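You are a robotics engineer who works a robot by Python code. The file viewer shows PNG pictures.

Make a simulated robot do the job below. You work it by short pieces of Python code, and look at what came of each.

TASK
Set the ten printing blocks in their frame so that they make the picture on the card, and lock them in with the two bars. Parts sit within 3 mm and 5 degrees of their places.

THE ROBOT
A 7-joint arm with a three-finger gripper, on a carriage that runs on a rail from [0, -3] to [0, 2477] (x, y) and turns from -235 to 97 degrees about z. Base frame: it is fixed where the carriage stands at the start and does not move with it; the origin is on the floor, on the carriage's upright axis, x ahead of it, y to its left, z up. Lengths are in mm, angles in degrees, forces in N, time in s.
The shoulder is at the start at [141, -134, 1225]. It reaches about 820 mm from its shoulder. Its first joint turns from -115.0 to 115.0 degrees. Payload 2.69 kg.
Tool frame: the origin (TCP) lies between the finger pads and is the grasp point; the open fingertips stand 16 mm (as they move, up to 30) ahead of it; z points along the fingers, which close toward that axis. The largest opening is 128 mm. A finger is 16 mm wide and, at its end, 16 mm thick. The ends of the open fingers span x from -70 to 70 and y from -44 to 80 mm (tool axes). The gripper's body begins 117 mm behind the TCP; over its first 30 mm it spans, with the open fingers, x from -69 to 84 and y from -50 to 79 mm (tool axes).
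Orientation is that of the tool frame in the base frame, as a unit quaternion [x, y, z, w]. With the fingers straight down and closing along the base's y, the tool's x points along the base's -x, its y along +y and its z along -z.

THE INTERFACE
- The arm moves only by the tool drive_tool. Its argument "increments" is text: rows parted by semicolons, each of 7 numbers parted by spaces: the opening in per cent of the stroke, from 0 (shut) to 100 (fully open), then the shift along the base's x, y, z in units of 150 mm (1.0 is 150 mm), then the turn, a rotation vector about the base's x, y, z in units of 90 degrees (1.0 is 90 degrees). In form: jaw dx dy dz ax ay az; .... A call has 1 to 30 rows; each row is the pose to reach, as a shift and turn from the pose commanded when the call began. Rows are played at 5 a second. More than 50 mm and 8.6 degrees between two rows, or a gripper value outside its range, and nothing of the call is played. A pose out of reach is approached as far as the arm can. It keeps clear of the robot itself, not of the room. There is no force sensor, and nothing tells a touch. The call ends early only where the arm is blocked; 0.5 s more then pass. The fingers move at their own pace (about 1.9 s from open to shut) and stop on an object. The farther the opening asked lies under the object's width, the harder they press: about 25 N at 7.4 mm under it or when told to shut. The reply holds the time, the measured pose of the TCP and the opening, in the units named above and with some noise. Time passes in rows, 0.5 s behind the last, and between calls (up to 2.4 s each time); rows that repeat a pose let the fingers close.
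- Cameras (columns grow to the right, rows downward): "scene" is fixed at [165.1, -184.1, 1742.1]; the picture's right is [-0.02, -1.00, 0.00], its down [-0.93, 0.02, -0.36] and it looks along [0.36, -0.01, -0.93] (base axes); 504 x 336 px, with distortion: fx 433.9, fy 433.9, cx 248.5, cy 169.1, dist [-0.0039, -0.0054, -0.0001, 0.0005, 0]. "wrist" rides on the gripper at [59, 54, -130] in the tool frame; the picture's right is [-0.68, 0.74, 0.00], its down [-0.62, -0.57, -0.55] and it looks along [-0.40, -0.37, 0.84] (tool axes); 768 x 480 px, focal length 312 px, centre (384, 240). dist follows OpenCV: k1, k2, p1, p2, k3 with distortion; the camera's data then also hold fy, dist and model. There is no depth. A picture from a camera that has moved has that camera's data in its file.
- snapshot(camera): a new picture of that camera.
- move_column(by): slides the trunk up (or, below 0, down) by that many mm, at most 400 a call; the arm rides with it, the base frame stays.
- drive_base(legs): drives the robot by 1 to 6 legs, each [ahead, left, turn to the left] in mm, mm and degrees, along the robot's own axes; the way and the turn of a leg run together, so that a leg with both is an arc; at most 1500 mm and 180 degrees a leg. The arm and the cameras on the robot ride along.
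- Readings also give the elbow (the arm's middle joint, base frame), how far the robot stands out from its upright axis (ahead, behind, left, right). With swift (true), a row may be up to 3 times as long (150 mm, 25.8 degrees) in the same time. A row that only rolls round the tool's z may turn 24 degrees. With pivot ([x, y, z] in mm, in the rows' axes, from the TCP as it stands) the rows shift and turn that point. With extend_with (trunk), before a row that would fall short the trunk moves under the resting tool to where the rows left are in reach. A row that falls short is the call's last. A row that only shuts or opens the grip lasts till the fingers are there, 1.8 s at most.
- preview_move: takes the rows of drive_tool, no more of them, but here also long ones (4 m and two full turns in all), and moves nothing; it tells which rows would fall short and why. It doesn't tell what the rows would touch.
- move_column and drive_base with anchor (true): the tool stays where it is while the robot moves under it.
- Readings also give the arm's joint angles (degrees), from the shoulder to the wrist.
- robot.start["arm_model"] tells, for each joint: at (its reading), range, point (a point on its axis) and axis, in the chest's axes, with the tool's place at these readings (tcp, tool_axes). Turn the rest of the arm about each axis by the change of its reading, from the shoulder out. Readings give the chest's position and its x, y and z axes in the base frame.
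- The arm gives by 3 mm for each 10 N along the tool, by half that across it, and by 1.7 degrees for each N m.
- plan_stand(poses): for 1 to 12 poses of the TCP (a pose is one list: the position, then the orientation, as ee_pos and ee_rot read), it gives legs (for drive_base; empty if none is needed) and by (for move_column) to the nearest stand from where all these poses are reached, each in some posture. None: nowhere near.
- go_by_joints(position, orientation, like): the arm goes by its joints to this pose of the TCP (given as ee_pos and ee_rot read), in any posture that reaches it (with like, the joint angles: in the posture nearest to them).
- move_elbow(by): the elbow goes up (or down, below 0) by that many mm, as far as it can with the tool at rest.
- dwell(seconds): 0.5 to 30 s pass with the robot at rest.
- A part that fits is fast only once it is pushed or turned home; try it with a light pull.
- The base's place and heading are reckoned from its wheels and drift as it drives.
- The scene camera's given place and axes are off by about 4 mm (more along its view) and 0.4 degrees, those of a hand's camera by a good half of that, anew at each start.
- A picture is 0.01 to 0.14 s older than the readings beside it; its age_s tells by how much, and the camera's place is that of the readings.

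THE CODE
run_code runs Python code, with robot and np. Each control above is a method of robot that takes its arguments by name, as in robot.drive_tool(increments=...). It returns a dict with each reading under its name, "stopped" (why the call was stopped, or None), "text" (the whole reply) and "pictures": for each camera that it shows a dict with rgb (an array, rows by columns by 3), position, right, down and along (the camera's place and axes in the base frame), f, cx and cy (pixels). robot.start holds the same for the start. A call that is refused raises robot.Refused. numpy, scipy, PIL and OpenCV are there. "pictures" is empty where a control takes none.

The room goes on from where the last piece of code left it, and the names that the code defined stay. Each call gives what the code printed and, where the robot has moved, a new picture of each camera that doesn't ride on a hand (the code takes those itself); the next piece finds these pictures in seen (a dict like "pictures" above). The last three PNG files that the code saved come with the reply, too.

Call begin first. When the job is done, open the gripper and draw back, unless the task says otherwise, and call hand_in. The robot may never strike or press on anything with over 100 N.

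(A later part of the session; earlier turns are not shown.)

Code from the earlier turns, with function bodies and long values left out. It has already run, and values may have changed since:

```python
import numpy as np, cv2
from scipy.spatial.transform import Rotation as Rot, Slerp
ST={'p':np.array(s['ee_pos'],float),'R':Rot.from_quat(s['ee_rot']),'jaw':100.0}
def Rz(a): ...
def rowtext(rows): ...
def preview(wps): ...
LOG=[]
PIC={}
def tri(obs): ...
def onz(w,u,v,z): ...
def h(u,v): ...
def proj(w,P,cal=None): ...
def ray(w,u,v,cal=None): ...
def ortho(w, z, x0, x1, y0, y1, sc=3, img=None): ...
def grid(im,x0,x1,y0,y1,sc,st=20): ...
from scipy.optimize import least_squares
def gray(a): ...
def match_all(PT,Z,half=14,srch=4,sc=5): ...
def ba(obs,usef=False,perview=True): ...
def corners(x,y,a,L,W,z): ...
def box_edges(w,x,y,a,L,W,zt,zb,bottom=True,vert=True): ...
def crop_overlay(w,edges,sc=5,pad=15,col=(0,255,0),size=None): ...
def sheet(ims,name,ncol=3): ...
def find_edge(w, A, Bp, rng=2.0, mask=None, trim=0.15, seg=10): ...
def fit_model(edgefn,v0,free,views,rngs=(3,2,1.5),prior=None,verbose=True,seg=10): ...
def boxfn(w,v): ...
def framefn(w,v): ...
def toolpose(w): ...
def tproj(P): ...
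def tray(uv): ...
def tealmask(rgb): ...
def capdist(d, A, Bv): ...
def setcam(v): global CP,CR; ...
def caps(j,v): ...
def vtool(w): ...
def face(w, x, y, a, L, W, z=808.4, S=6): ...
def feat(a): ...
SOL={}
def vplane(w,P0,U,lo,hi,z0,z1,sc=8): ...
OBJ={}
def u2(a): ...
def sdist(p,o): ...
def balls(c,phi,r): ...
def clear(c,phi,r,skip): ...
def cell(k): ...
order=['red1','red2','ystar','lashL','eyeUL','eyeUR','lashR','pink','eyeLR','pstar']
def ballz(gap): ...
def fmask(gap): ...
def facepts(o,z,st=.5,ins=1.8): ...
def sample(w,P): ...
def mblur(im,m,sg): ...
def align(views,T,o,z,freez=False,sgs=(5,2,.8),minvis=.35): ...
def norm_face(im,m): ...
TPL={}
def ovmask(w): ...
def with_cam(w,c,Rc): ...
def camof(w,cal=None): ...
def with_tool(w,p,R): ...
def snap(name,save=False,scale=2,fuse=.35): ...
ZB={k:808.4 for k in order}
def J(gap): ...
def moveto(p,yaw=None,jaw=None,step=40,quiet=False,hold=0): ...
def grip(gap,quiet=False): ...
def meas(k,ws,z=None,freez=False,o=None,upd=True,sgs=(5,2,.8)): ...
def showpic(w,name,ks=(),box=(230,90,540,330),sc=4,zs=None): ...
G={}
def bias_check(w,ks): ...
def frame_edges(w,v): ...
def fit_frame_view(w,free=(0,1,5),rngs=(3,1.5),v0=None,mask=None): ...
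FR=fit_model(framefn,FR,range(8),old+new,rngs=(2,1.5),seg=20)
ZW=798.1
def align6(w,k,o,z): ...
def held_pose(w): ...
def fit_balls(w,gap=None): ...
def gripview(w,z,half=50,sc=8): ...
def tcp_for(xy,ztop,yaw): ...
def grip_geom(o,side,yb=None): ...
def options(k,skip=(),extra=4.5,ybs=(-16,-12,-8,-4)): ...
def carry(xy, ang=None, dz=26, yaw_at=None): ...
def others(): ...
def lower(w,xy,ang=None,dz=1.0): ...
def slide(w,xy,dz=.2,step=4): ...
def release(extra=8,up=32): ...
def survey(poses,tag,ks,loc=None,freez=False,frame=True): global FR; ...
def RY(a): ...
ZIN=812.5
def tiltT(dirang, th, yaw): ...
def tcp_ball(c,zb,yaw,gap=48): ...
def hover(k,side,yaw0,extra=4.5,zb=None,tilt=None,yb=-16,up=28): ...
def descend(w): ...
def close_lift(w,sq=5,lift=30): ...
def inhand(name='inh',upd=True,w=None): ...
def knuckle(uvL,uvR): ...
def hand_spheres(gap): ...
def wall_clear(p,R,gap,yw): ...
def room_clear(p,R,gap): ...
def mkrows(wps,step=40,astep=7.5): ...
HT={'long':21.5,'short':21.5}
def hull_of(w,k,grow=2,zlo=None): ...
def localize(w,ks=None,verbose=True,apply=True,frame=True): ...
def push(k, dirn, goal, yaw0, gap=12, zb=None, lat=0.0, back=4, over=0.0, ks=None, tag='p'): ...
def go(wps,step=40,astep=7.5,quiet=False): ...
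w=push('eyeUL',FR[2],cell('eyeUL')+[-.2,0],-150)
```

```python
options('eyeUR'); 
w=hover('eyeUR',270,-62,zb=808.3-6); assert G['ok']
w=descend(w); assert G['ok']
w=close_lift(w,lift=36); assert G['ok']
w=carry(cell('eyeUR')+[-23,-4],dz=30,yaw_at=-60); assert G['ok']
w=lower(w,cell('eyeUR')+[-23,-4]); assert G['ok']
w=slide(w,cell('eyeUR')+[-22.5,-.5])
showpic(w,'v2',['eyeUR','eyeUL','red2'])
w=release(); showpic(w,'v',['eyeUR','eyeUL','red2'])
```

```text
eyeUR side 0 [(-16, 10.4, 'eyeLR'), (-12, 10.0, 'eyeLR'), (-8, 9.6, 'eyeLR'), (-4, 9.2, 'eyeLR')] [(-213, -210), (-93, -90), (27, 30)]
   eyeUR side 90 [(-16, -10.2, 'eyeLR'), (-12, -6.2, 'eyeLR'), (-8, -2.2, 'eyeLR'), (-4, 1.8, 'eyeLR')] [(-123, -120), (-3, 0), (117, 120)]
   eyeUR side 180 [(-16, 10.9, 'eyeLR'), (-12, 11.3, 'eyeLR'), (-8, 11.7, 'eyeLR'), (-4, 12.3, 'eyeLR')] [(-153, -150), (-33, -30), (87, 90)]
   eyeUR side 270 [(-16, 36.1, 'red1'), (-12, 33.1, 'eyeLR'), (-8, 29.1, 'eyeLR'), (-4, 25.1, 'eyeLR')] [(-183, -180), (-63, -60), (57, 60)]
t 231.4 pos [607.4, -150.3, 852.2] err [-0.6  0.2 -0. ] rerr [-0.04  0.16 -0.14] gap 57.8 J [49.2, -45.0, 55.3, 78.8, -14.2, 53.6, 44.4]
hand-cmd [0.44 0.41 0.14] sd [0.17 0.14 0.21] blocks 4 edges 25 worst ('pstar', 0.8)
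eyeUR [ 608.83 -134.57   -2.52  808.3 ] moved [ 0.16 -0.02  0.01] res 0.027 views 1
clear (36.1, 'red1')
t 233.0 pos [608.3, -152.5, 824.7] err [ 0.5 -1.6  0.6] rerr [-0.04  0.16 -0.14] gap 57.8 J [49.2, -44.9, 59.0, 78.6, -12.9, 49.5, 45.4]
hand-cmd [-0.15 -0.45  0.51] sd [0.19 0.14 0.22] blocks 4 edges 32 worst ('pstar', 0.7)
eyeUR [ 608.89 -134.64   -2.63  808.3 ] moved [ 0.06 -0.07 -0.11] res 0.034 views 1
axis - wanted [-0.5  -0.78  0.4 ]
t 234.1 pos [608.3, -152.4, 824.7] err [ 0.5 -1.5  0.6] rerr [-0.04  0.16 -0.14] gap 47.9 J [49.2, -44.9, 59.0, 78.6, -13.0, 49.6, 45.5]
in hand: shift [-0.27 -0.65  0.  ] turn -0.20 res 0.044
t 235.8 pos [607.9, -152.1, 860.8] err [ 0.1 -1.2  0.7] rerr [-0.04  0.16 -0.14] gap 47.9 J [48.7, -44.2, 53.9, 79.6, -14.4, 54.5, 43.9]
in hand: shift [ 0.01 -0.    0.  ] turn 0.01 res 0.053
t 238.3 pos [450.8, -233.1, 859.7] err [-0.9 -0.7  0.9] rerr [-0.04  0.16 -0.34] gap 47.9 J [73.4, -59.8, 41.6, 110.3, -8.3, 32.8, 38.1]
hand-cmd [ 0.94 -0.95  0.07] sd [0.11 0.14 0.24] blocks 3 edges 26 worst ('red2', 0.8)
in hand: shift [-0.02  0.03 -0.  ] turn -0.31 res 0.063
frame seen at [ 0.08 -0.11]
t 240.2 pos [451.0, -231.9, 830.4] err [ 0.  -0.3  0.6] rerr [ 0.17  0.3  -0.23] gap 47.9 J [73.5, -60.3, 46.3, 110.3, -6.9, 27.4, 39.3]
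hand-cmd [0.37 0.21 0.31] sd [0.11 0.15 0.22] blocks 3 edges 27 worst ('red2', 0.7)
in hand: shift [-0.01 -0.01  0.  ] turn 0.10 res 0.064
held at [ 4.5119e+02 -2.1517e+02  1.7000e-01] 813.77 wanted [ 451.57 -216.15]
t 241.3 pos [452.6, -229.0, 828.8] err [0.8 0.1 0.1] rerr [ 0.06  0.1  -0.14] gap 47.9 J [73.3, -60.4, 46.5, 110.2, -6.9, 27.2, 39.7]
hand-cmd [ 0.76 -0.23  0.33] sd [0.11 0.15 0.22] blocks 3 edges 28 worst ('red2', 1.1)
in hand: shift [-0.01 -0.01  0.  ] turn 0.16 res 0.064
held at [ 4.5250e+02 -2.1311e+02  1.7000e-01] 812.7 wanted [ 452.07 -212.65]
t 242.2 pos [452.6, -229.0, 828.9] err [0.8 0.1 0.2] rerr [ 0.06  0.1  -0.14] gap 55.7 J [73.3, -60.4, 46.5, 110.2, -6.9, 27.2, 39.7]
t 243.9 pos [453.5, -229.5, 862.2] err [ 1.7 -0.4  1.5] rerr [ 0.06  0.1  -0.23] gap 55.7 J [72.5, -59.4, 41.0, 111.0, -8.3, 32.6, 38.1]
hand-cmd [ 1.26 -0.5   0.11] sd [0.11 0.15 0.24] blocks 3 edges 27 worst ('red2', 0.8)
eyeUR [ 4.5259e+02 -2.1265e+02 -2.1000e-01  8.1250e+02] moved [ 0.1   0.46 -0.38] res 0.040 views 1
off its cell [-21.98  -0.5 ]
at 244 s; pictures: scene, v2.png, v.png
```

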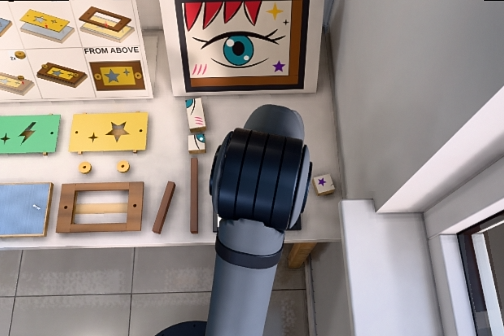

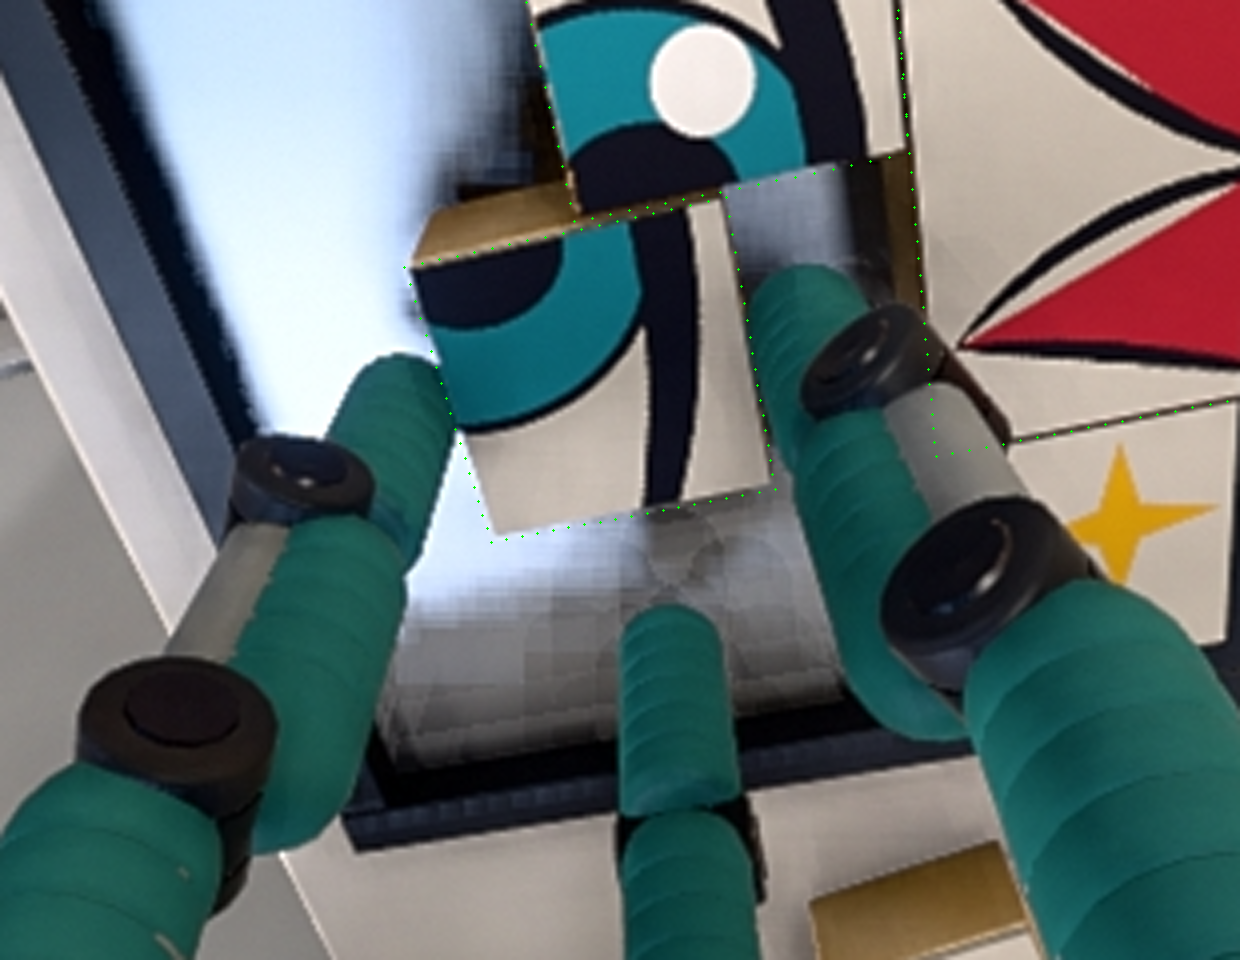

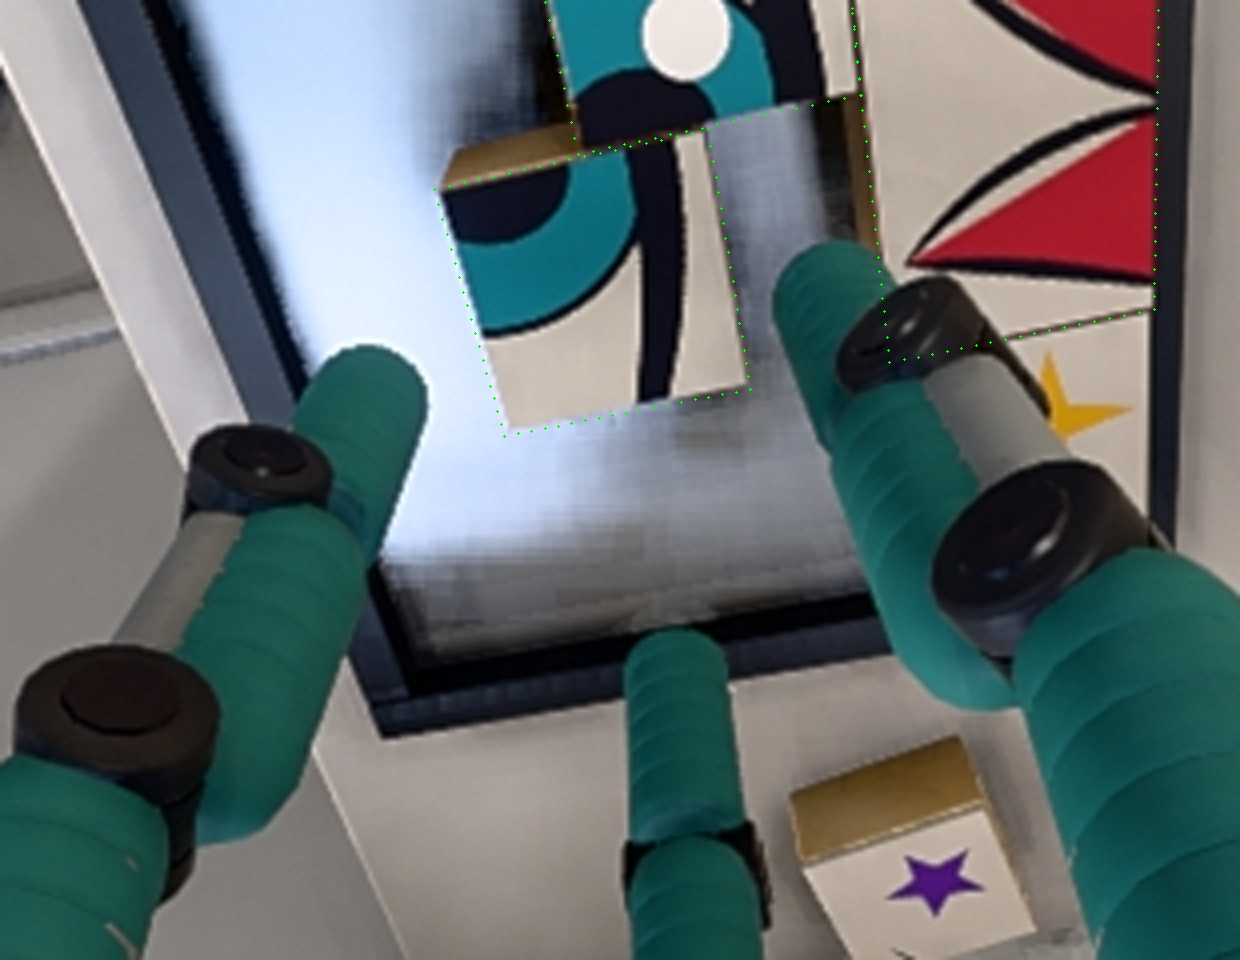

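```python
w=push('eyeUR',FR[2],cell('eyeUR')+[-.2,0],-150)
showpic(w,'v2',['eyeUR','eyeUL','red2'],box=(130,0,640,370),sc=3)
options('lashR')
w=hover('lashR',270,-127,zb=808.3-5.4); assert G['ok']
w=descend(w); assert G['ok']
w=close_lift(w,lift=36); assert G['ok']
w=carry(cell('lashR')+[-23,-4.5],dz=30,yaw_at=-60); assert G['ok']
w=lower(w,cell('lashR')+[-23,-4.5]); assert G['ok']
w=slide(w,cell('lashR')+[-22.5,-.6])
w=release(); showpic(w,'v',['eyeUR','lashR','ystar'])
```

```text
hand-cmd [0.6  0.06 0.63] sd [0.12 0.14 0.24] blocks 3 edges 23 worst ('eyeUL', 1.0)
eyeUR [ 4.525e+02 -2.127e+02  9.000e-02  8.125e+02] moved [-0.1  -0.05  0.31] res 0.050 views 1
hand-cmd [0.22 0.05 0.35] sd [0.09 0.09 0.17] blocks 6 edges 23 worst ('eyeUL', 1.1)
eyeUR [ 4.7211e+02 -2.1280e+02  1.6000e-01  8.1250e+02] moved [-0.27 -0.16  0.07] res 0.070 views 1
tips to face 0.11 left 2.27
hand-cmd [0.19 0.79 0.48] sd [0.09 0.09 0.17] blocks 6 edges 24 worst ('eyeUL', 1.1)
eyeUR [ 4.7432e+02 -2.1264e+02  1.6000e-01  8.1250e+02] moved [-0.06  0.15 -0.  ] res 0.070 views 1
tips past the goal -0.15
hand-cmd [0.58 0.14 0.24] sd [0.09 0.09 0.18] blocks 6 edges 23 worst ('eyeUL', 1.0)
eyeUR [ 4.7431e+02 -2.1253e+02  1.0000e-02  8.1250e+02] moved [-0.07  0.27 -0.16] res 0.039 views 1
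off its cell [-0.26 -0.37]
   lashR side 0 [(-16, 38.7, 'ystar'), (-12, 37.0, 'ystar'), (-8, 35.5, 'ystar'), (-4, 33.9, 'ystar')] [(-157, -90), (-37, 30), (83, 150)]
   lashR side 90 [(-16, 54.1, 'ystar'), (-12, 50.4, 'ystar'), (-8, 46.8, 'ystar'), (-4, 43.1, 'ystar')] [(-187, -120), (-67, 0), (53, 120)]
   lashR side 180 [(-16, 40.9, 'ystar'), (-12, 43.2, 'ystar'), (-8, 45.6, 'ystar'), (-4, 48.2, 'ystar')] [(-97, -30), (23, 90)]
   lashR side 270 [(-16, 23.3, 'ystar'), (-12, 26.1, 'ystar'), (-8, 29.1, 'ystar'), (-4, 32.3, 'ystar')] [(-127, -60), (-7, 60), (113, 180)]
t 257.3 pos [594.8, -271.4, 853.6] err [-0.5 -0.8  0.8] rerr [-0.1  -0.05 -0.02] gap 57.6 J [51.9, -33.2, 57.9, 72.4, -15.5, 58.1, 92.6]
hand-cmd [-0.91  0.72  0.77] sd [0.31 0.25 0.3 ] blocks 3 edges 13 worst ('eyeLR', 0.7)
lashR [ 610.15 -264.36  -66.84  808.3 ] moved [ 0.19 -0.06 -0.1 ] res 0.068 views 1
clear (23.3, 'ystar')
t 258.9 pos [596.6, -269.7, 825.4] err [0.4 1.5 1.2] rerr [-0.1  -0.05 -0.02] gap 57.6 J [51.6, -32.9, 61.7, 71.8, -14.4, 54.2, 93.7]
hand-cmd [-0.64  1.19  1.02] sd [0.47 0.29 0.37] blocks 3 edges 14 worst ('ystar', 0.4)
lashR [ 610.11 -264.29  -66.83  808.3 ] moved [-0.04  0.06  0.01] res 0.079 views 1
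axis - wanted [0.09 0.61 0.41]
t 260.1 pos [596.8, -269.7, 825.5] err [0.6 1.5 1.3] rerr [-0.1  -0.05 -0.02] gap 48.2 J [51.6, -32.9, 61.7, 71.8, -14.4, 54.2, 93.8]
in hand: shift [-0.17 -0.67 -0.  ] turn 0.01 res 0.100
t 261.8 pos [596.4, -271.4, 862.5] err [ 0.2 -0.2  2.3] rerr [-0.1  -0.05 -0.02] gap 48.2 J [51.1, -32.2, 56.8, 72.7, -15.8, 59.0, 92.2]
in hand: shift [ 0.02  0.   -0.  ] turn -0.05 res 0.098
t 265.1 pos [451.1, -272.2, 861.1] err [-0.6 -0.8  1.7] rerr [-0.1   0.06  0.11] gap 48.2 J [74.1, -54.9, 42.7, 106.8, -9.0, 35.4, 31.4]
hand-cmd [0.39 0.34 0.86] sd [0.12 0.17 0.38] blocks 2 edges 22 worst ('ystar', 0.2)
in hand: shift [ 0.03 -0.01  0.  ] turn 0.15 res 0.076
frame seen at [0.13 0.  ]
t 267.1 pos [450.5, -271.7, 830.6] err [-0.9 -0.   0.8] rerr [0.  0.  0.1] gap 48.2 J [74.1, -55.0, 47.5, 106.6, -7.7, 30.1, 32.9]
hand-cmd [0.72 0.75 0.66] sd [0.12 0.17 0.34] blocks 2 edges 25 worst ('ystar', 0.3)
in hand: shift [ 0. -0.  0.] turn -0.06 res 0.072
held at [ 4.5205e+02 -2.5567e+02  1.7000e-01] 813.47 wanted [ 451.69 -256.15]
t 268.0 pos [450.9, -267.9, 829.6] err [-0.7  0.3  0.6] rerr [0.06 0.1  0.1 ] gap 48.2 J [74.0, -55.3, 47.5, 106.9, -7.5, 29.7, 33.4]
hand-cmd [0.33 0.47 0.37] sd [0.12 0.17 0.31] blocks 2 edges 25 worst ('ystar', 0.2)
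in hand: shift [-0.  0. -0.] turn 0.02 res 0.071
held at [ 4.5179e+02 -2.5250e+02  1.7000e-01] 812.44 wanted [ 452.19 -252.25]
t 269.0 pos [450.9, -267.9, 829.6] err [-0.7  0.3  0.6] rerr [0.06 0.1  0.1 ] gap 55.6 J [74.0, -55.3, 47.5, 106.9, -7.5, 29.7, 33.5]
t 270.7 pos [450.4, -268.8, 862.3] err [-1.2 -0.6  1.3] rerr [0.  0.  0.1] gap 55.6 J [76.2, -57.9, 43.1, 106.0, -9.2, 35.9, 32.3]
hand-cmd [-0.25  0.4   0.23] sd [0.1  0.16 0.3 ] blocks 2 edges 36 worst ('ystar', 0.6)
lashR [ 4.5185e+02 -2.5220e+02  2.3000e-01  8.1250e+02] moved [0.07 0.3  0.06] res 0.041 views 1
off its cell [-22.83  -0.55]
at 271 s; pictures: scene, v2.png, v.png
```

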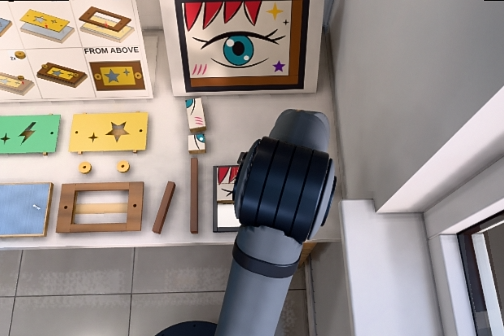

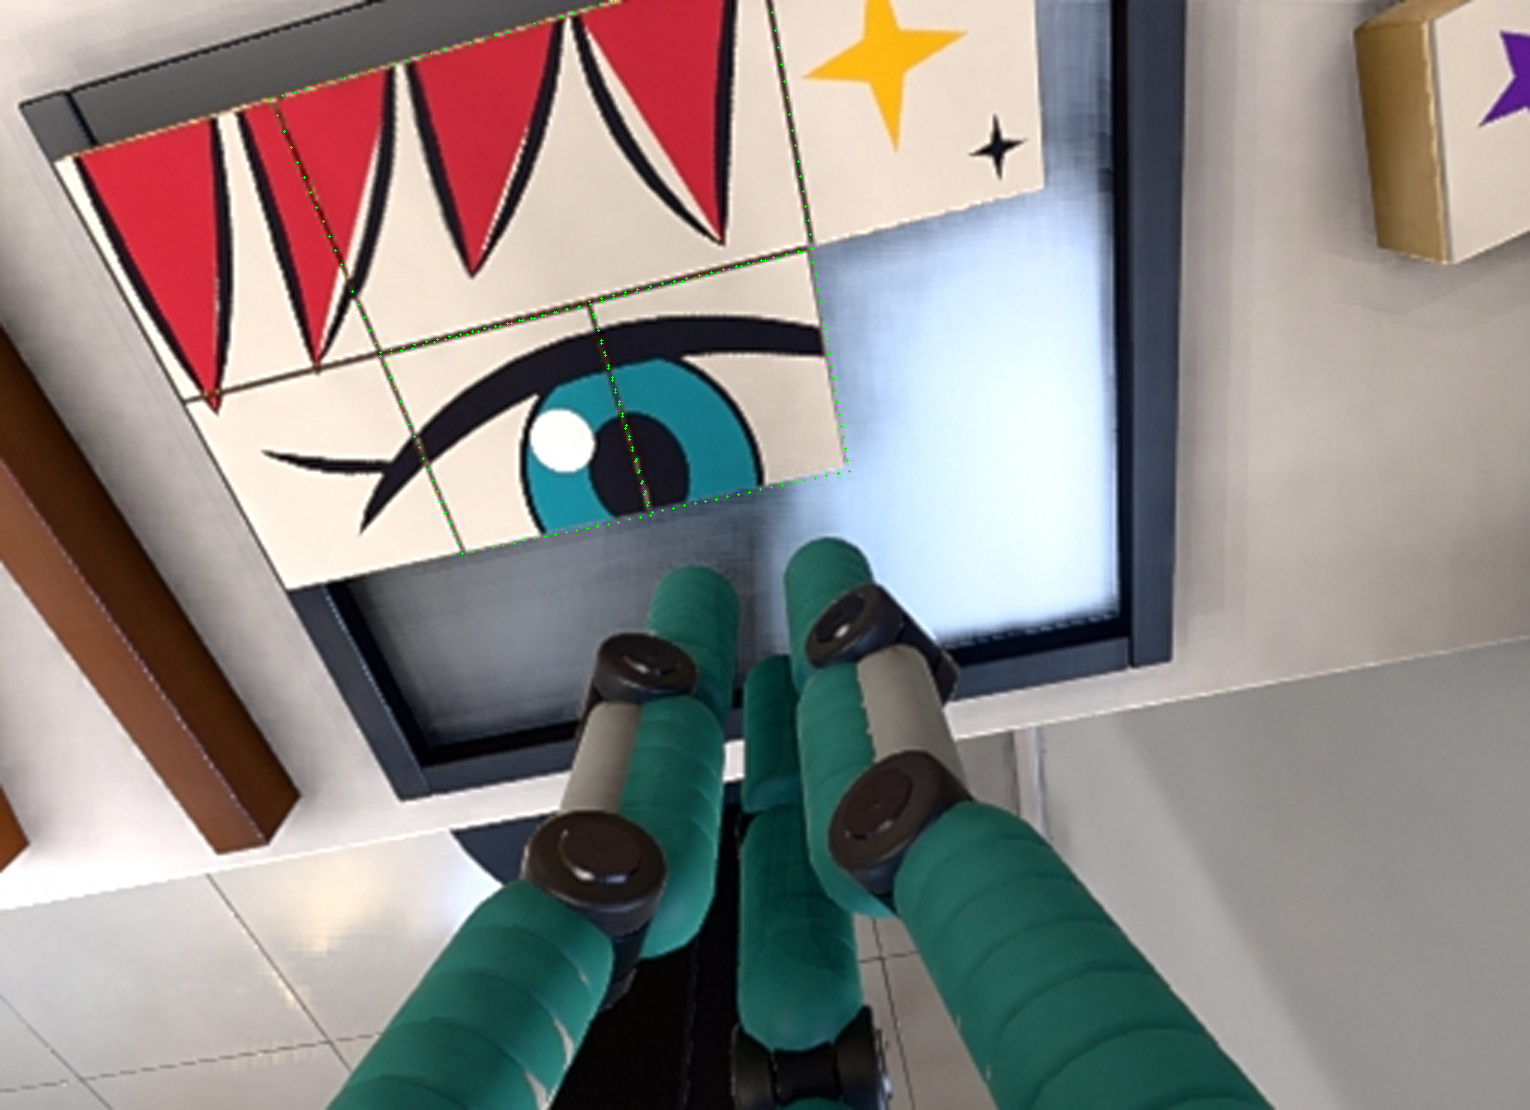

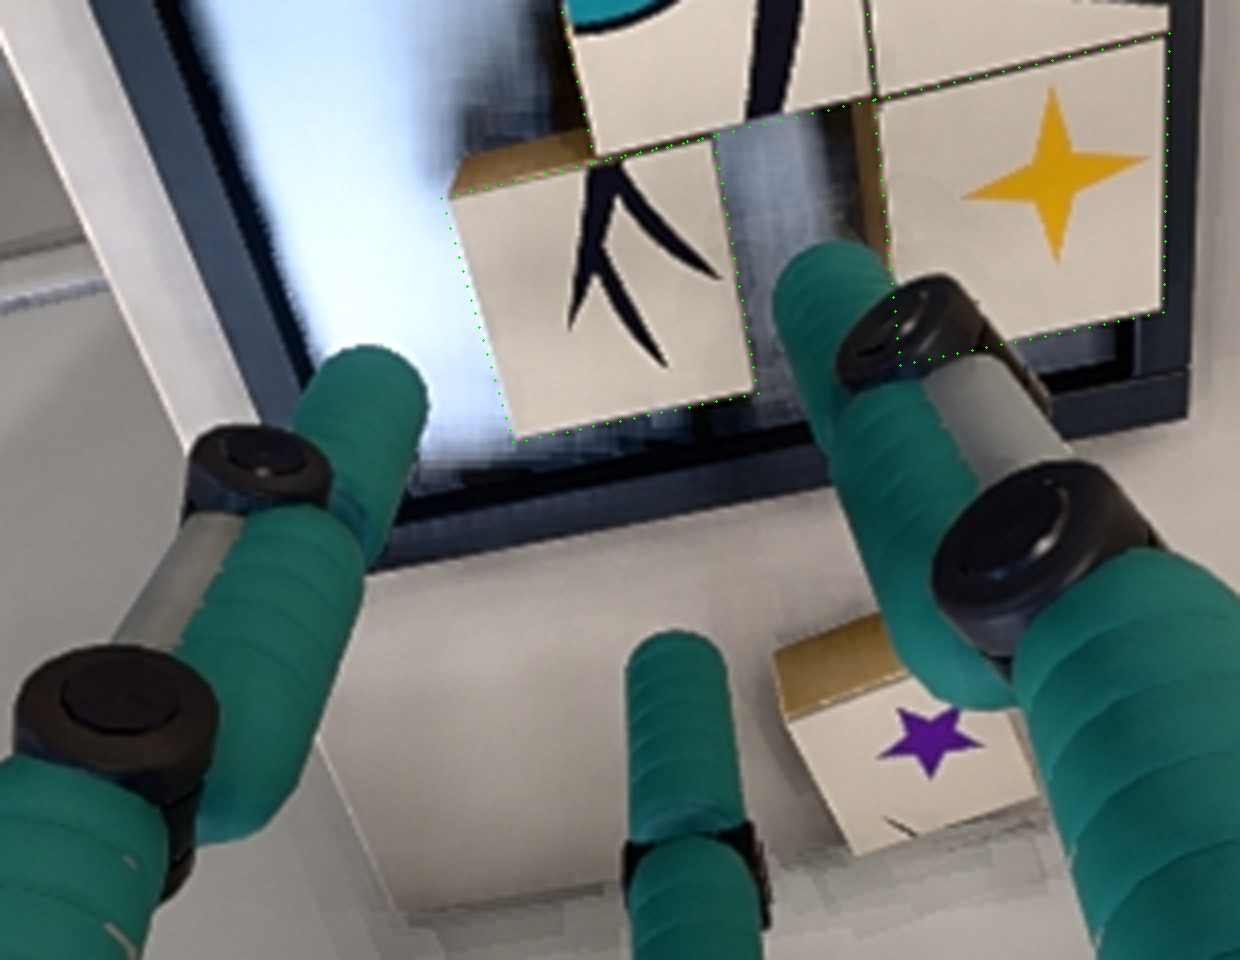

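```python
w=push('lashR',FR[2],cell('lashR')+[-.2,0],-150)
showpic(w,'v2',['eyeUR','lashR','red2'],box=(130,0,640,370),sc=3)
def ballz(gap): return float(22-(67-np.sqrt(67**2-(gap/2+8-31)**2)))
print([round(ballz(g),1) for g in (2.3,25.8,46,64,90,128)])
options('pink',ybs=(0,))
w=hover('pink',180,-50,zb=808.3-8); assert G['ok']
w=descend(w); assert G['ok']
w=close_lift(w,lift=32); showpic(w,'v',['pink'],box=(130,0,640,370),sc=3)
```

```text
hand-cmd [0.42 0.56 0.14] sd [0.1  0.14 0.23] blocks 5 edges 25 worst ('red1', 1.2)
lashR [ 4.5196e+02 -2.5223e+02  3.5000e-01  8.1250e+02] moved [ 0.1  -0.03  0.12] res 0.059 views 1
hand-cmd [0.28 0.95 0.37] sd [0.09 0.1  0.16] blocks 7 edges 29 worst ('pstar', 0.8)
lashR [ 4.7247e+02 -2.5191e+02  4.4000e-01  8.1250e+02] moved [-0.02  0.26  0.1 ] res 0.087 views 1
tips to face 0.12 left 2.02
hand-cmd [0.11 0.93 0.25] sd [0.09 0.1  0.16] blocks 7 edges 30 worst ('red1', 0.8)
lashR [ 4.7438e+02 -2.5194e+02  4.5000e-01  8.1250e+02] moved [-0.11 -0.04  0.  ] res 0.088 views 1
tips past the goal -0.29
hand-cmd [-0.27  0.95  0.56] sd [0.08 0.09 0.17] blocks 7 edges 28 worst ('eyeUL', 0.7)
lashR [ 4.7433e+02 -2.5185e+02  3.4000e-01  8.1250e+02] moved [-0.16  0.05 -0.11] res 0.044 views 1
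off its cell [-0.36 -0.2 ]
[18.3, 21.2, 22.0, 21.4, 18.3, 8.0]
   pink side 0 [(0, 10.7, 'card')] [(-111, -210), (9, -90), (129, 30)]
   pink side 180 [(0, 12.0, 'eyeLR')] [(-171, -270), (-51, -150), (69, -30)]
t 285.4 pos [675.4, -53.2, 849.9] err [-0.  -1.7 -0.1] rerr [ 0.2   0.16 -0.04] gap 66.8 J [32.2, -35.7, 62.8, 61.4, -17.7, 65.5, 36.3]
hand-cmd [-0.59 -0.01  0.08] sd [0.84 0.55 0.61] blocks 1 edges 32 worst ('lashL', 0.7)
pink [677.35 -60.13  99.6  808.3 ] moved [0.42 0.52 0.12] res 0.038 views 1
clear (12.0, 'eyeLR')
t 287.0 pos [676.3, -51.8, 823.1] err [ 0.  -0.8  1.1] rerr [ 0.2   0.16 -0.04] gap 66.8 J [31.9, -35.5, 66.4, 60.7, -16.6, 62.0, 37.4]
hand-cmd [-0.47  0.63  0.81] sd [0.82 0.59 0.52] blocks 2 edges 28 worst ('lashL', 0.5)
pink [677.45 -60.15  99.5  808.3 ] moved [ 0.11 -0.02 -0.09] res 0.060 views 1
axis - wanted [0.   0.64 0.75]
t 288.2 pos [676.2, -51.9, 823.3] err [-0.1 -0.9  1.3] rerr [ 0.1   0.21 -0.04] gap 56.7 J [31.9, -35.5, 66.3, 60.8, -16.6, 62.0, 37.4]
in hand: shift [0.69 0.69 0.  ] turn 0.15 res 0.061
t 290.2 pos [675.7, -50.7, 854.0] err [-0.6  0.3  0. ] rerr [ 0.2   0.16 -0.04] gap 56.7 J [31.5, -35.0, 62.2, 61.7, -17.8, 65.8, 36.1]
in hand: shift [ 0.03 -0.01  0.  ] turn -0.08 res 0.065
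at 290 s; pictures: scene, v2.png, v.png
```

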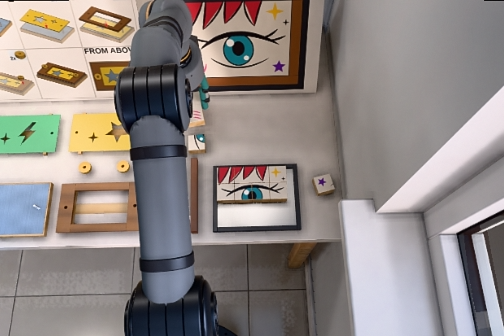

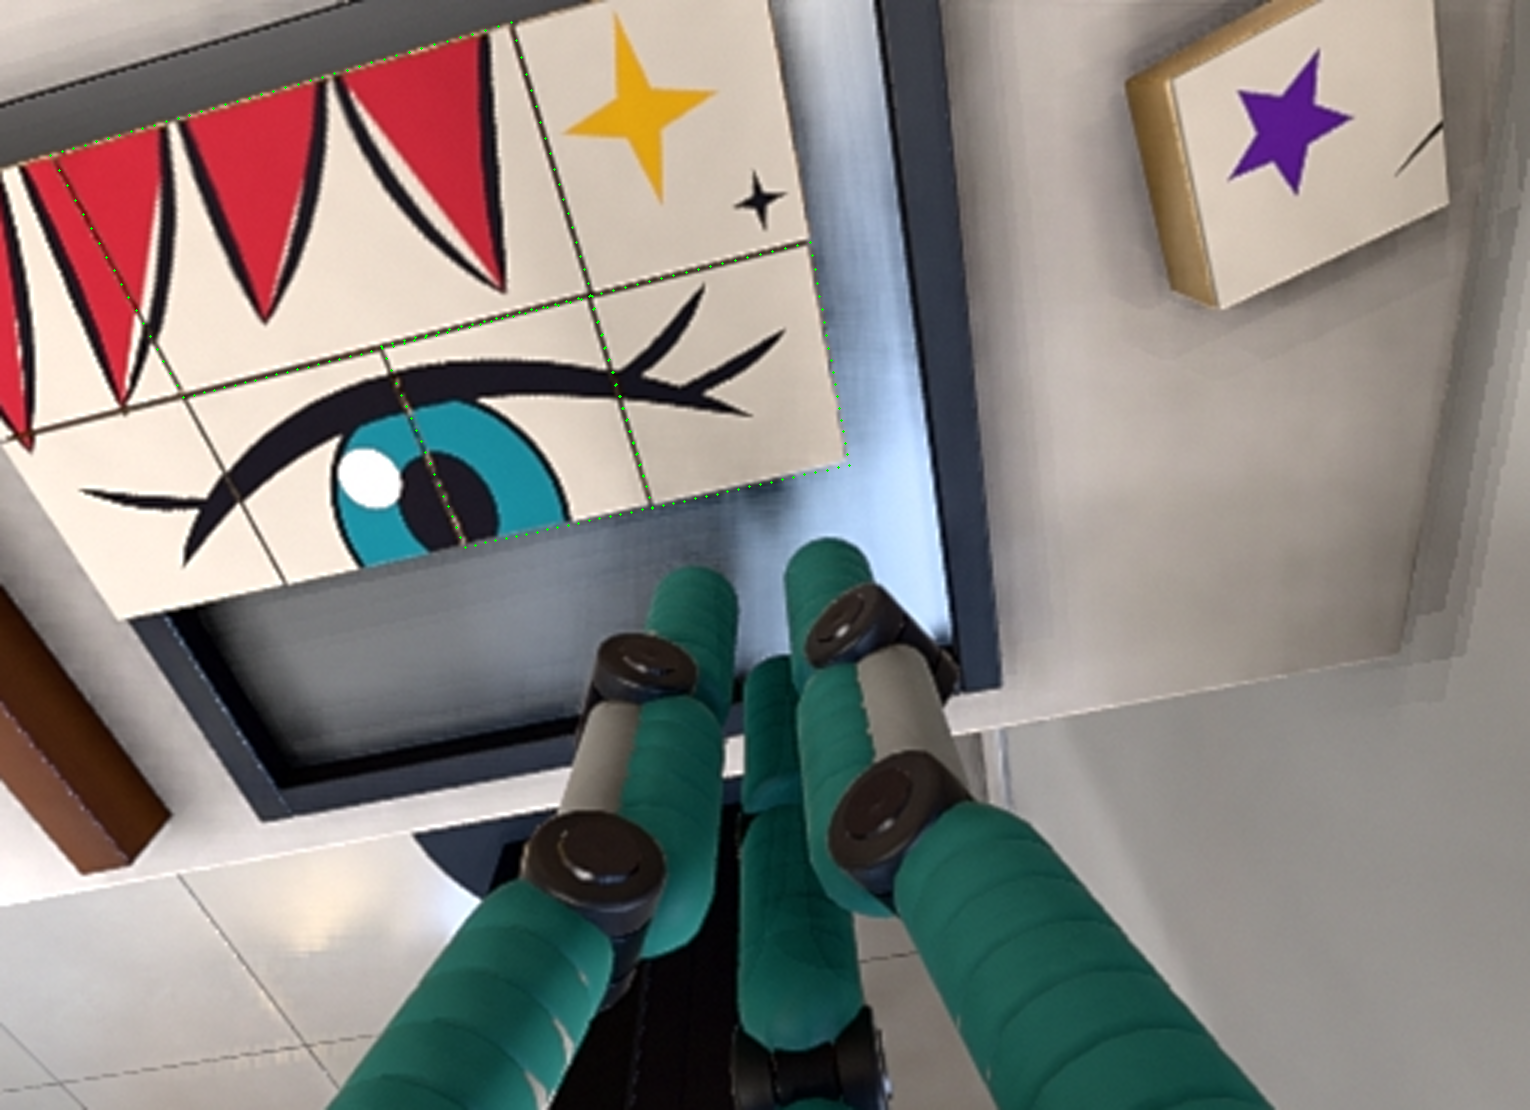

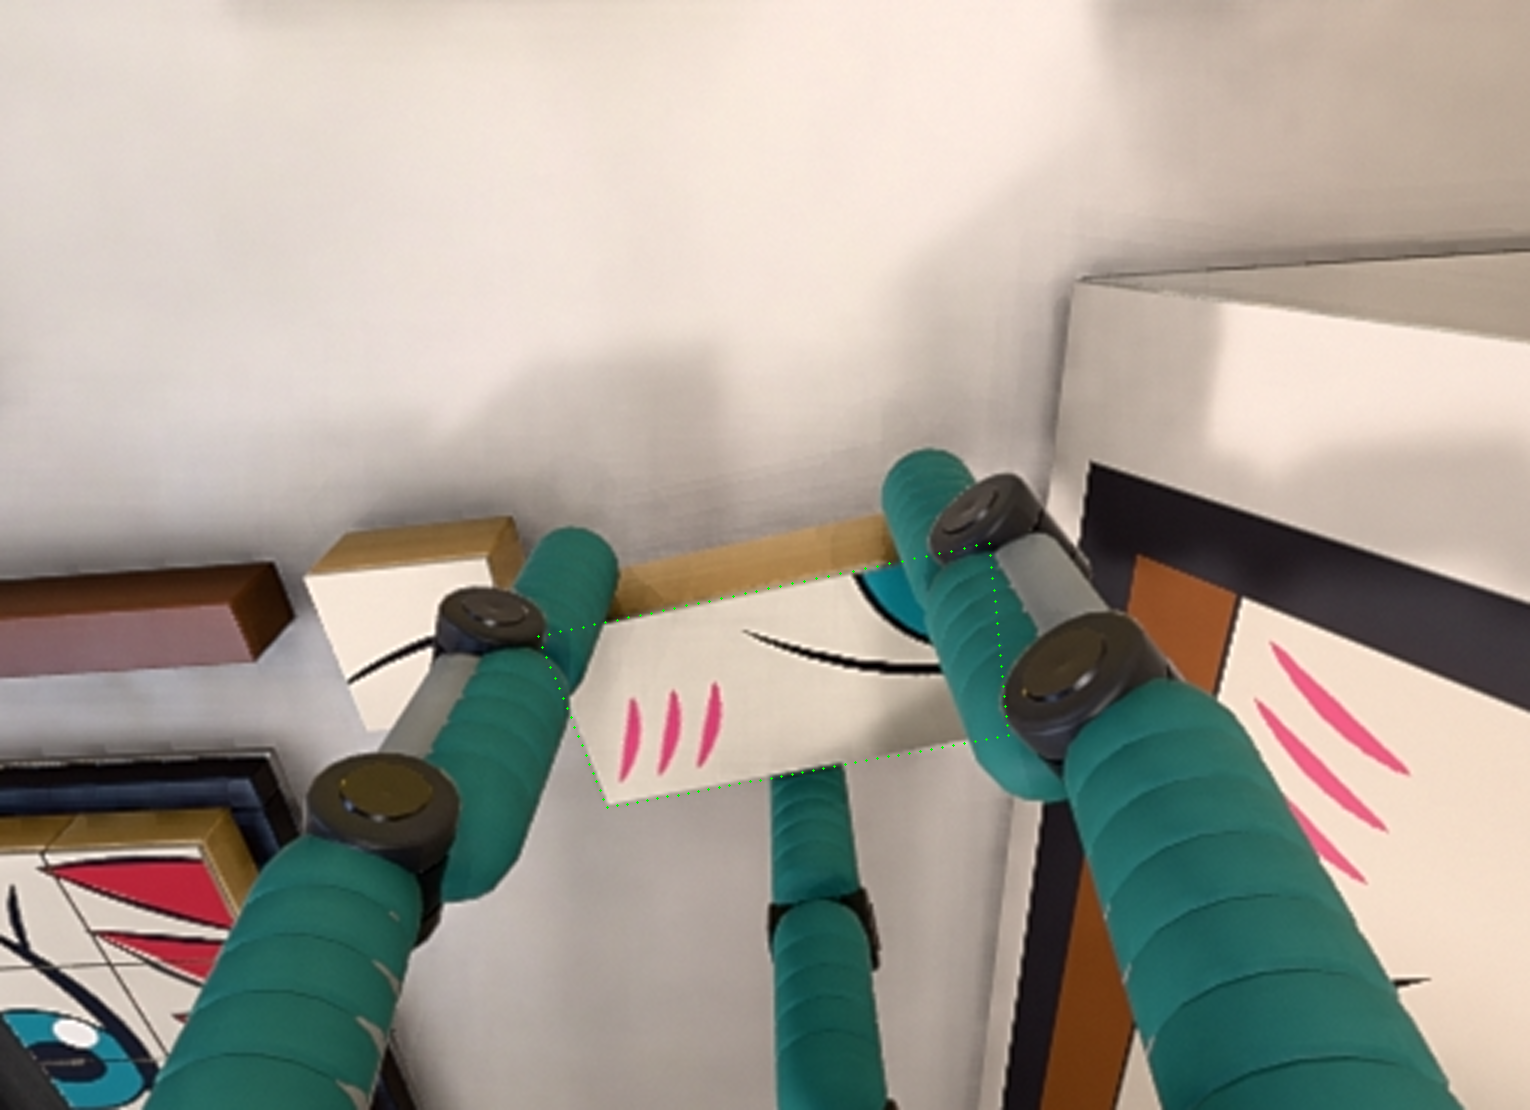

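```python
G['zin']=808.3
w=carry([655,-185],dz=30,yaw_at=-150); assert G['ok']
w=lower(w,[655,-185],dz=.3)
w=release()
def grip_geom(o,side,yb=None):
    yb=G.get('yb') if yb is None else yb
    dep,wid=(o[3],o[4]) if side%180==0 else (o[4],o[3])
    if yb is None or yb=='3': r=(dep+16)/1.5; off=r-(dep/2+8)
    else: r=(wid/2+8)/np.cos(np.radians(30)); off=yb
    return o[:2]-off*u2(o[2]+side),r
w=hover('pink',180,-150,zb=808.3-5.6,yb=-27.5); assert G['ok']
w=descend(w); showpic(w,'v',['pink'],box=(130,30,640,400),sc=3)
```

```text
t 293.9 pos [665.1, -185.3, 851.9] err [ 1.1 -0.5 -0.9] rerr [0.33 0.09 0.04] gap 56.7 J [37.1, -26.2, 63.8, 59.0, -18.2, 67.3, 120.6]
hand-cmd [ 0.11  1.12 -0.15] sd [0.79 0.69 0.65] blocks 1 edges 1 worst ('pstar', 0.9)
in hand: shift [-0.13  0.05 -0.  ] turn 0.11 res 0.061
too few edges
frame seen at [0. 0.]
t 295.9 pos [664.3, -186.0, 822.6] err [ 0.3 -0.4 -0.6] rerr [0.22 0.06 0.15] gap 56.7 J [36.9, -25.9, 67.5, 58.4, -17.0, 63.6, 121.6]
hand-cmd [-0.18  0.55  0.02] sd [0.85 0.75 0.59] blocks 1 edges 2 worst ('pstar', 0.3)
in hand: shift [ 0.01 -0.02  0.  ] turn -0.01 res 0.058
held at [ 6.5470e+02 -1.8532e+02  1.7000e-01] 808.76 wanted [ 655 -185]
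t 296.9 pos [664.4, -186.0, 822.6] err [ 0.4 -0.4 -0.6] rerr [0.22 0.06 0.15] gap 65.7 J [36.9, -25.9, 67.5, 58.4, -17.0, 63.6, 121.6]
t 298.6 pos [663.2, -186.0, 856.9] err [-0.8 -0.4  1.7] rerr [ 0.25 -0.05  0.15] gap 65.7 J [36.7, -25.7, 63.1, 59.8, -18.1, 67.2, 120.5]
hand-cmd [-0.56  0.88  0.93] sd [0.85 0.49 0.73] blocks 1 edges 2 worst ('red1', 0.2)
pink [ 6.5469e+02 -1.8512e+02  3.3000e-01  8.0830e+02] moved [-0.01  0.2   0.17] res 0.043 views 1
off its cell [219.79 -32.1 ]
t 301.1 pos [627.1, -186.8, 847.8] err [-0.1 -1.5 -0.4] rerr [ 0.33  0.09 -0.32] gap 103.1 J [44.4, -34.7, 58.8, 72.5, -15.0, 57.2, 124.9]
hand-cmd [-0.5   0.26  0.11] sd [0.64 0.28 0.54] blocks 3 edges 5 worst ('red1', 0.2)
pink [ 6.5414e+02 -1.8536e+02 -1.0000e-02  8.0830e+02] moved [-0.55 -0.24 -0.35] res 0.069 views 1
clear (26.5, 'red2')
t 302.7 pos [627.3, -185.7, 819.7] err [ 0.3 -0.1 -0.4] rerr [ 0.33  0.09 -0.43] gap 103.1 J [44.2, -34.5, 62.4, 72.0, -13.8, 53.4, 126.0]
hand-cmd [-0.24  0.7   0.47] sd [0.79 0.44 0.6 ] blocks 2 edges 4 worst ('red1', 0.3)
pink [ 6.5446e+02 -1.8514e+02  6.0000e-02  8.0830e+02] moved [0.32 0.22 0.08] res 0.075 views 1
axis - wanted [0.16 0.5  0.38]
at 303 s; pictures: scene, v.png
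```

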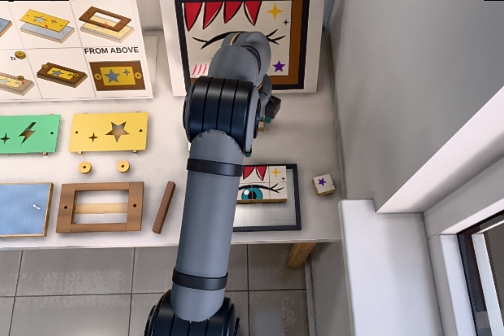

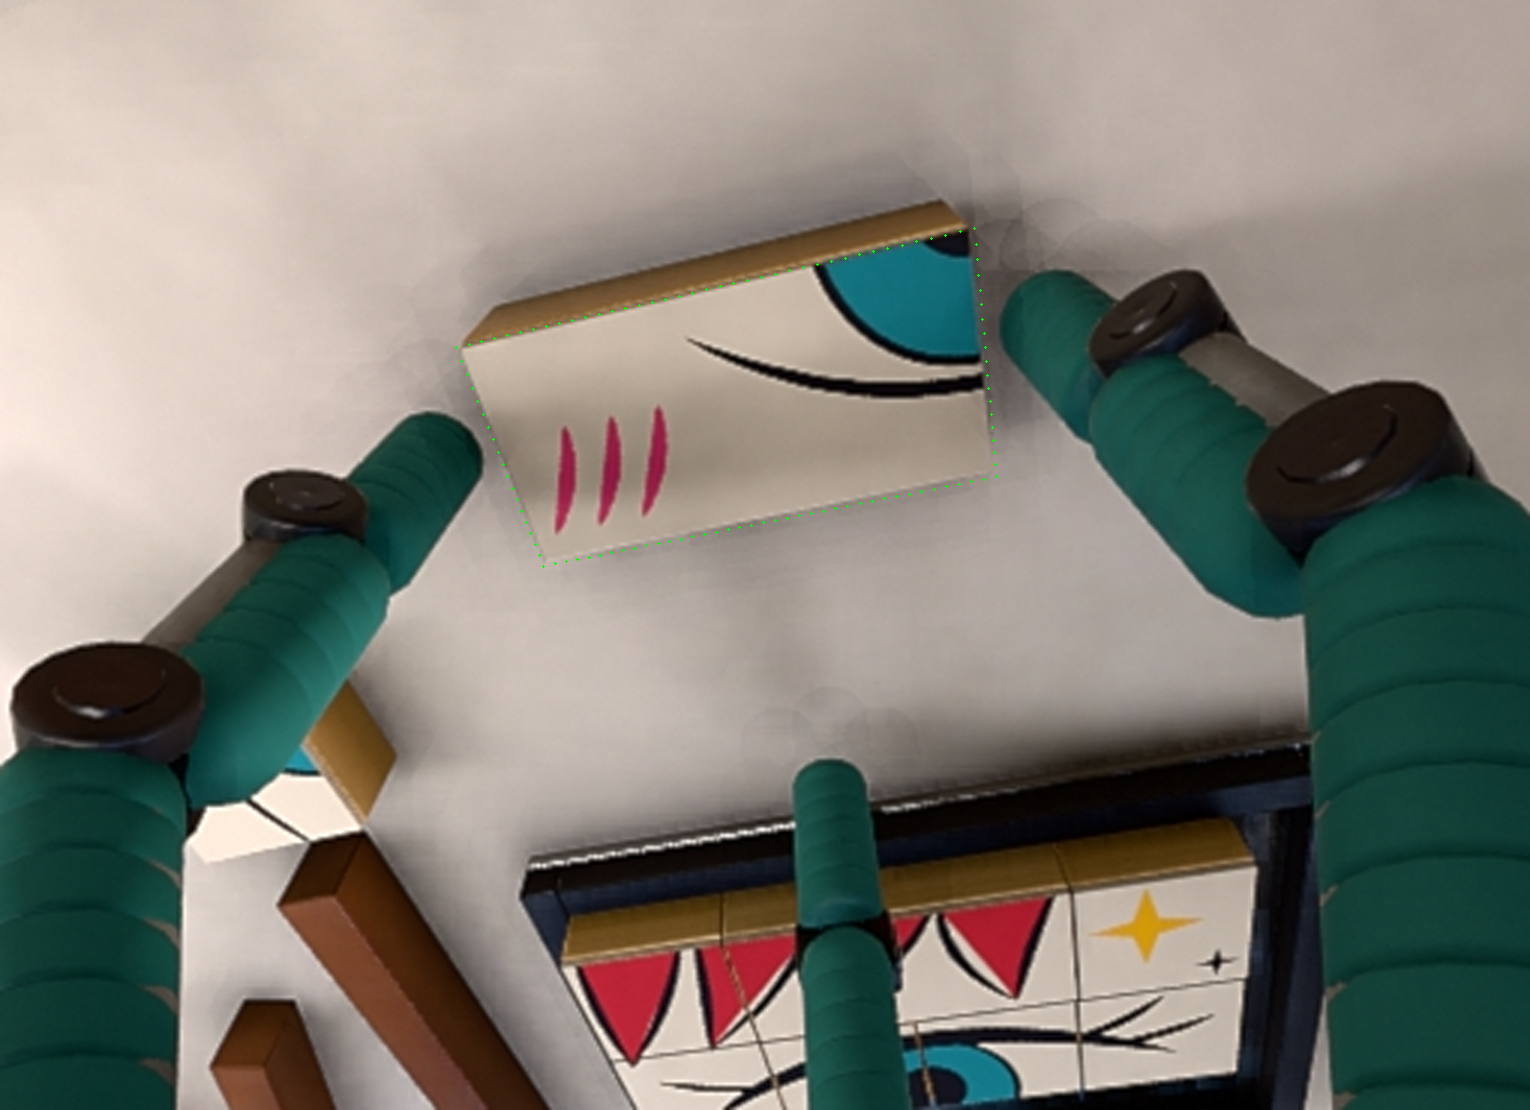

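```python
w=close_lift(w,lift=38); assert G['ok']
w=carry(cell('pink')+[-7,-4],dz=31,yaw_at=-150); assert G['ok']
w=lower(w,cell('pink')+[-7,-4]); assert G['ok']
w=slide(w,cell('pink')+[-.3,-.3])
showpic(w,'v2',['pink','lashL','eyeUL'],box=(130,0,640,370),sc=3)
w=release(); showpic(w,'v',['pink','lashL','eyeUL'],box=(130,0,640,370),sc=3)
```

```text
t 303.8 pos [627.6, -185.7, 820.0] err [ 0.6 -0.1 -0.1] rerr [ 0.36 -0.02  0.16] gap 93.8 J [44.2, -34.5, 62.4, 72.0, -13.8, 53.4, 125.5]
in hand: shift [ 0.19 -0.48  0.  ] turn 0.04 res 0.083
t 305.7 pos [626.7, -185.6, 859.9] err [-0.3 -0.   1.8] rerr [0.33 0.09 0.16] gap 93.8 J [43.7, -33.8, 57.3, 73.0, -15.3, 58.4, 123.9]
in hand: shift [ 0.01 -0.02  0.  ] turn -0.01 res 0.082
t 308.8 pos [399.5, -158.1, 856.2] err [-1.1 -0.9  0.5] rerr [ 0.33  0.09 -0.1 ] gap 93.8 J [67.2, -64.3, 33.9, 131.8, -3.2, 16.7, 141.4]
hand-cmd [ 0.75  0.17 -0.56] sd [0.12 0.1  0.27] blocks 3 edges 21 worst ('eyeUL', 0.7)
in hand: shift [ 0.01 -0.09  0.  ] turn 0.02 res 0.052
frame seen at [ 0.   -0.05]
t 310.7 pos [400.7, -158.2, 827.7] err [ 0.7 -0.8  1.6] rerr [ 0.33  0.09 -0.07] gap 93.8 J [70.2, -67.8, 40.7, 129.5, -1.4, 11.5, 142.8]
hand-cmd [ 0.87 -0.35 -0.48] sd [0.12 0.11 0.28] blocks 3 edges 16 worst ('eyeUL', 0.8)
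in hand: shift [-0.01  0.04 -0.  ] turn -0.10 res 0.062
held at [ 4.2816e+02 -1.5748e+02  1.7000e-01] 813.43 wanted [ 427.9  -157.02]
t 311.9 pos [406.4, -155.1, 825.7] err [-0.1 -1.8  0.3] rerr [0.33 0.09 0.04] gap 93.8 J [69.2, -67.5, 41.0, 128.6, -1.8, 12.1, 143.5]
hand-cmd [ 0.51 -0.36  0.18] sd [0.12 0.1  0.22] blocks 3 edges 35 worst ('eyeUL', 1.3)
in hand: shift [-0.01  0.05 -0.  ] turn -0.02 res 0.062
held at [ 4.3421e+02 -1.5329e+02  1.7000e-01] 813.29 wanted [ 434.6  -153.32]
t 312.9 pos [406.4, -154.6, 825.6] err [-0.1 -1.3  0.2] rerr [0.22 0.06 0.04] gap 101.8 J [69.1, -67.5, 41.1, 128.6, -1.8, 12.0, 143.7]
t 314.5 pos [405.4, -154.5, 858.3] err [-1.1 -1.2  0.9] rerr [0.22 0.06 0.04] gap 101.8 J [68.2, -66.3, 34.3, 129.9, -3.8, 18.3, 142.2]
hand-cmd [-0.3  -0.43  0.25] sd [0.1  0.09 0.22] blocks 4 edges 42 worst ('eyeUL', 0.8)
pink [ 4.3440e+02 -1.5336e+02  2.9000e-01  8.1250e+02] moved [ 0.19 -0.07  0.12] res 0.043 views 1
off its cell [-0.51 -0.34]
at 315 s; pictures: scene, v2.png, v.png
```

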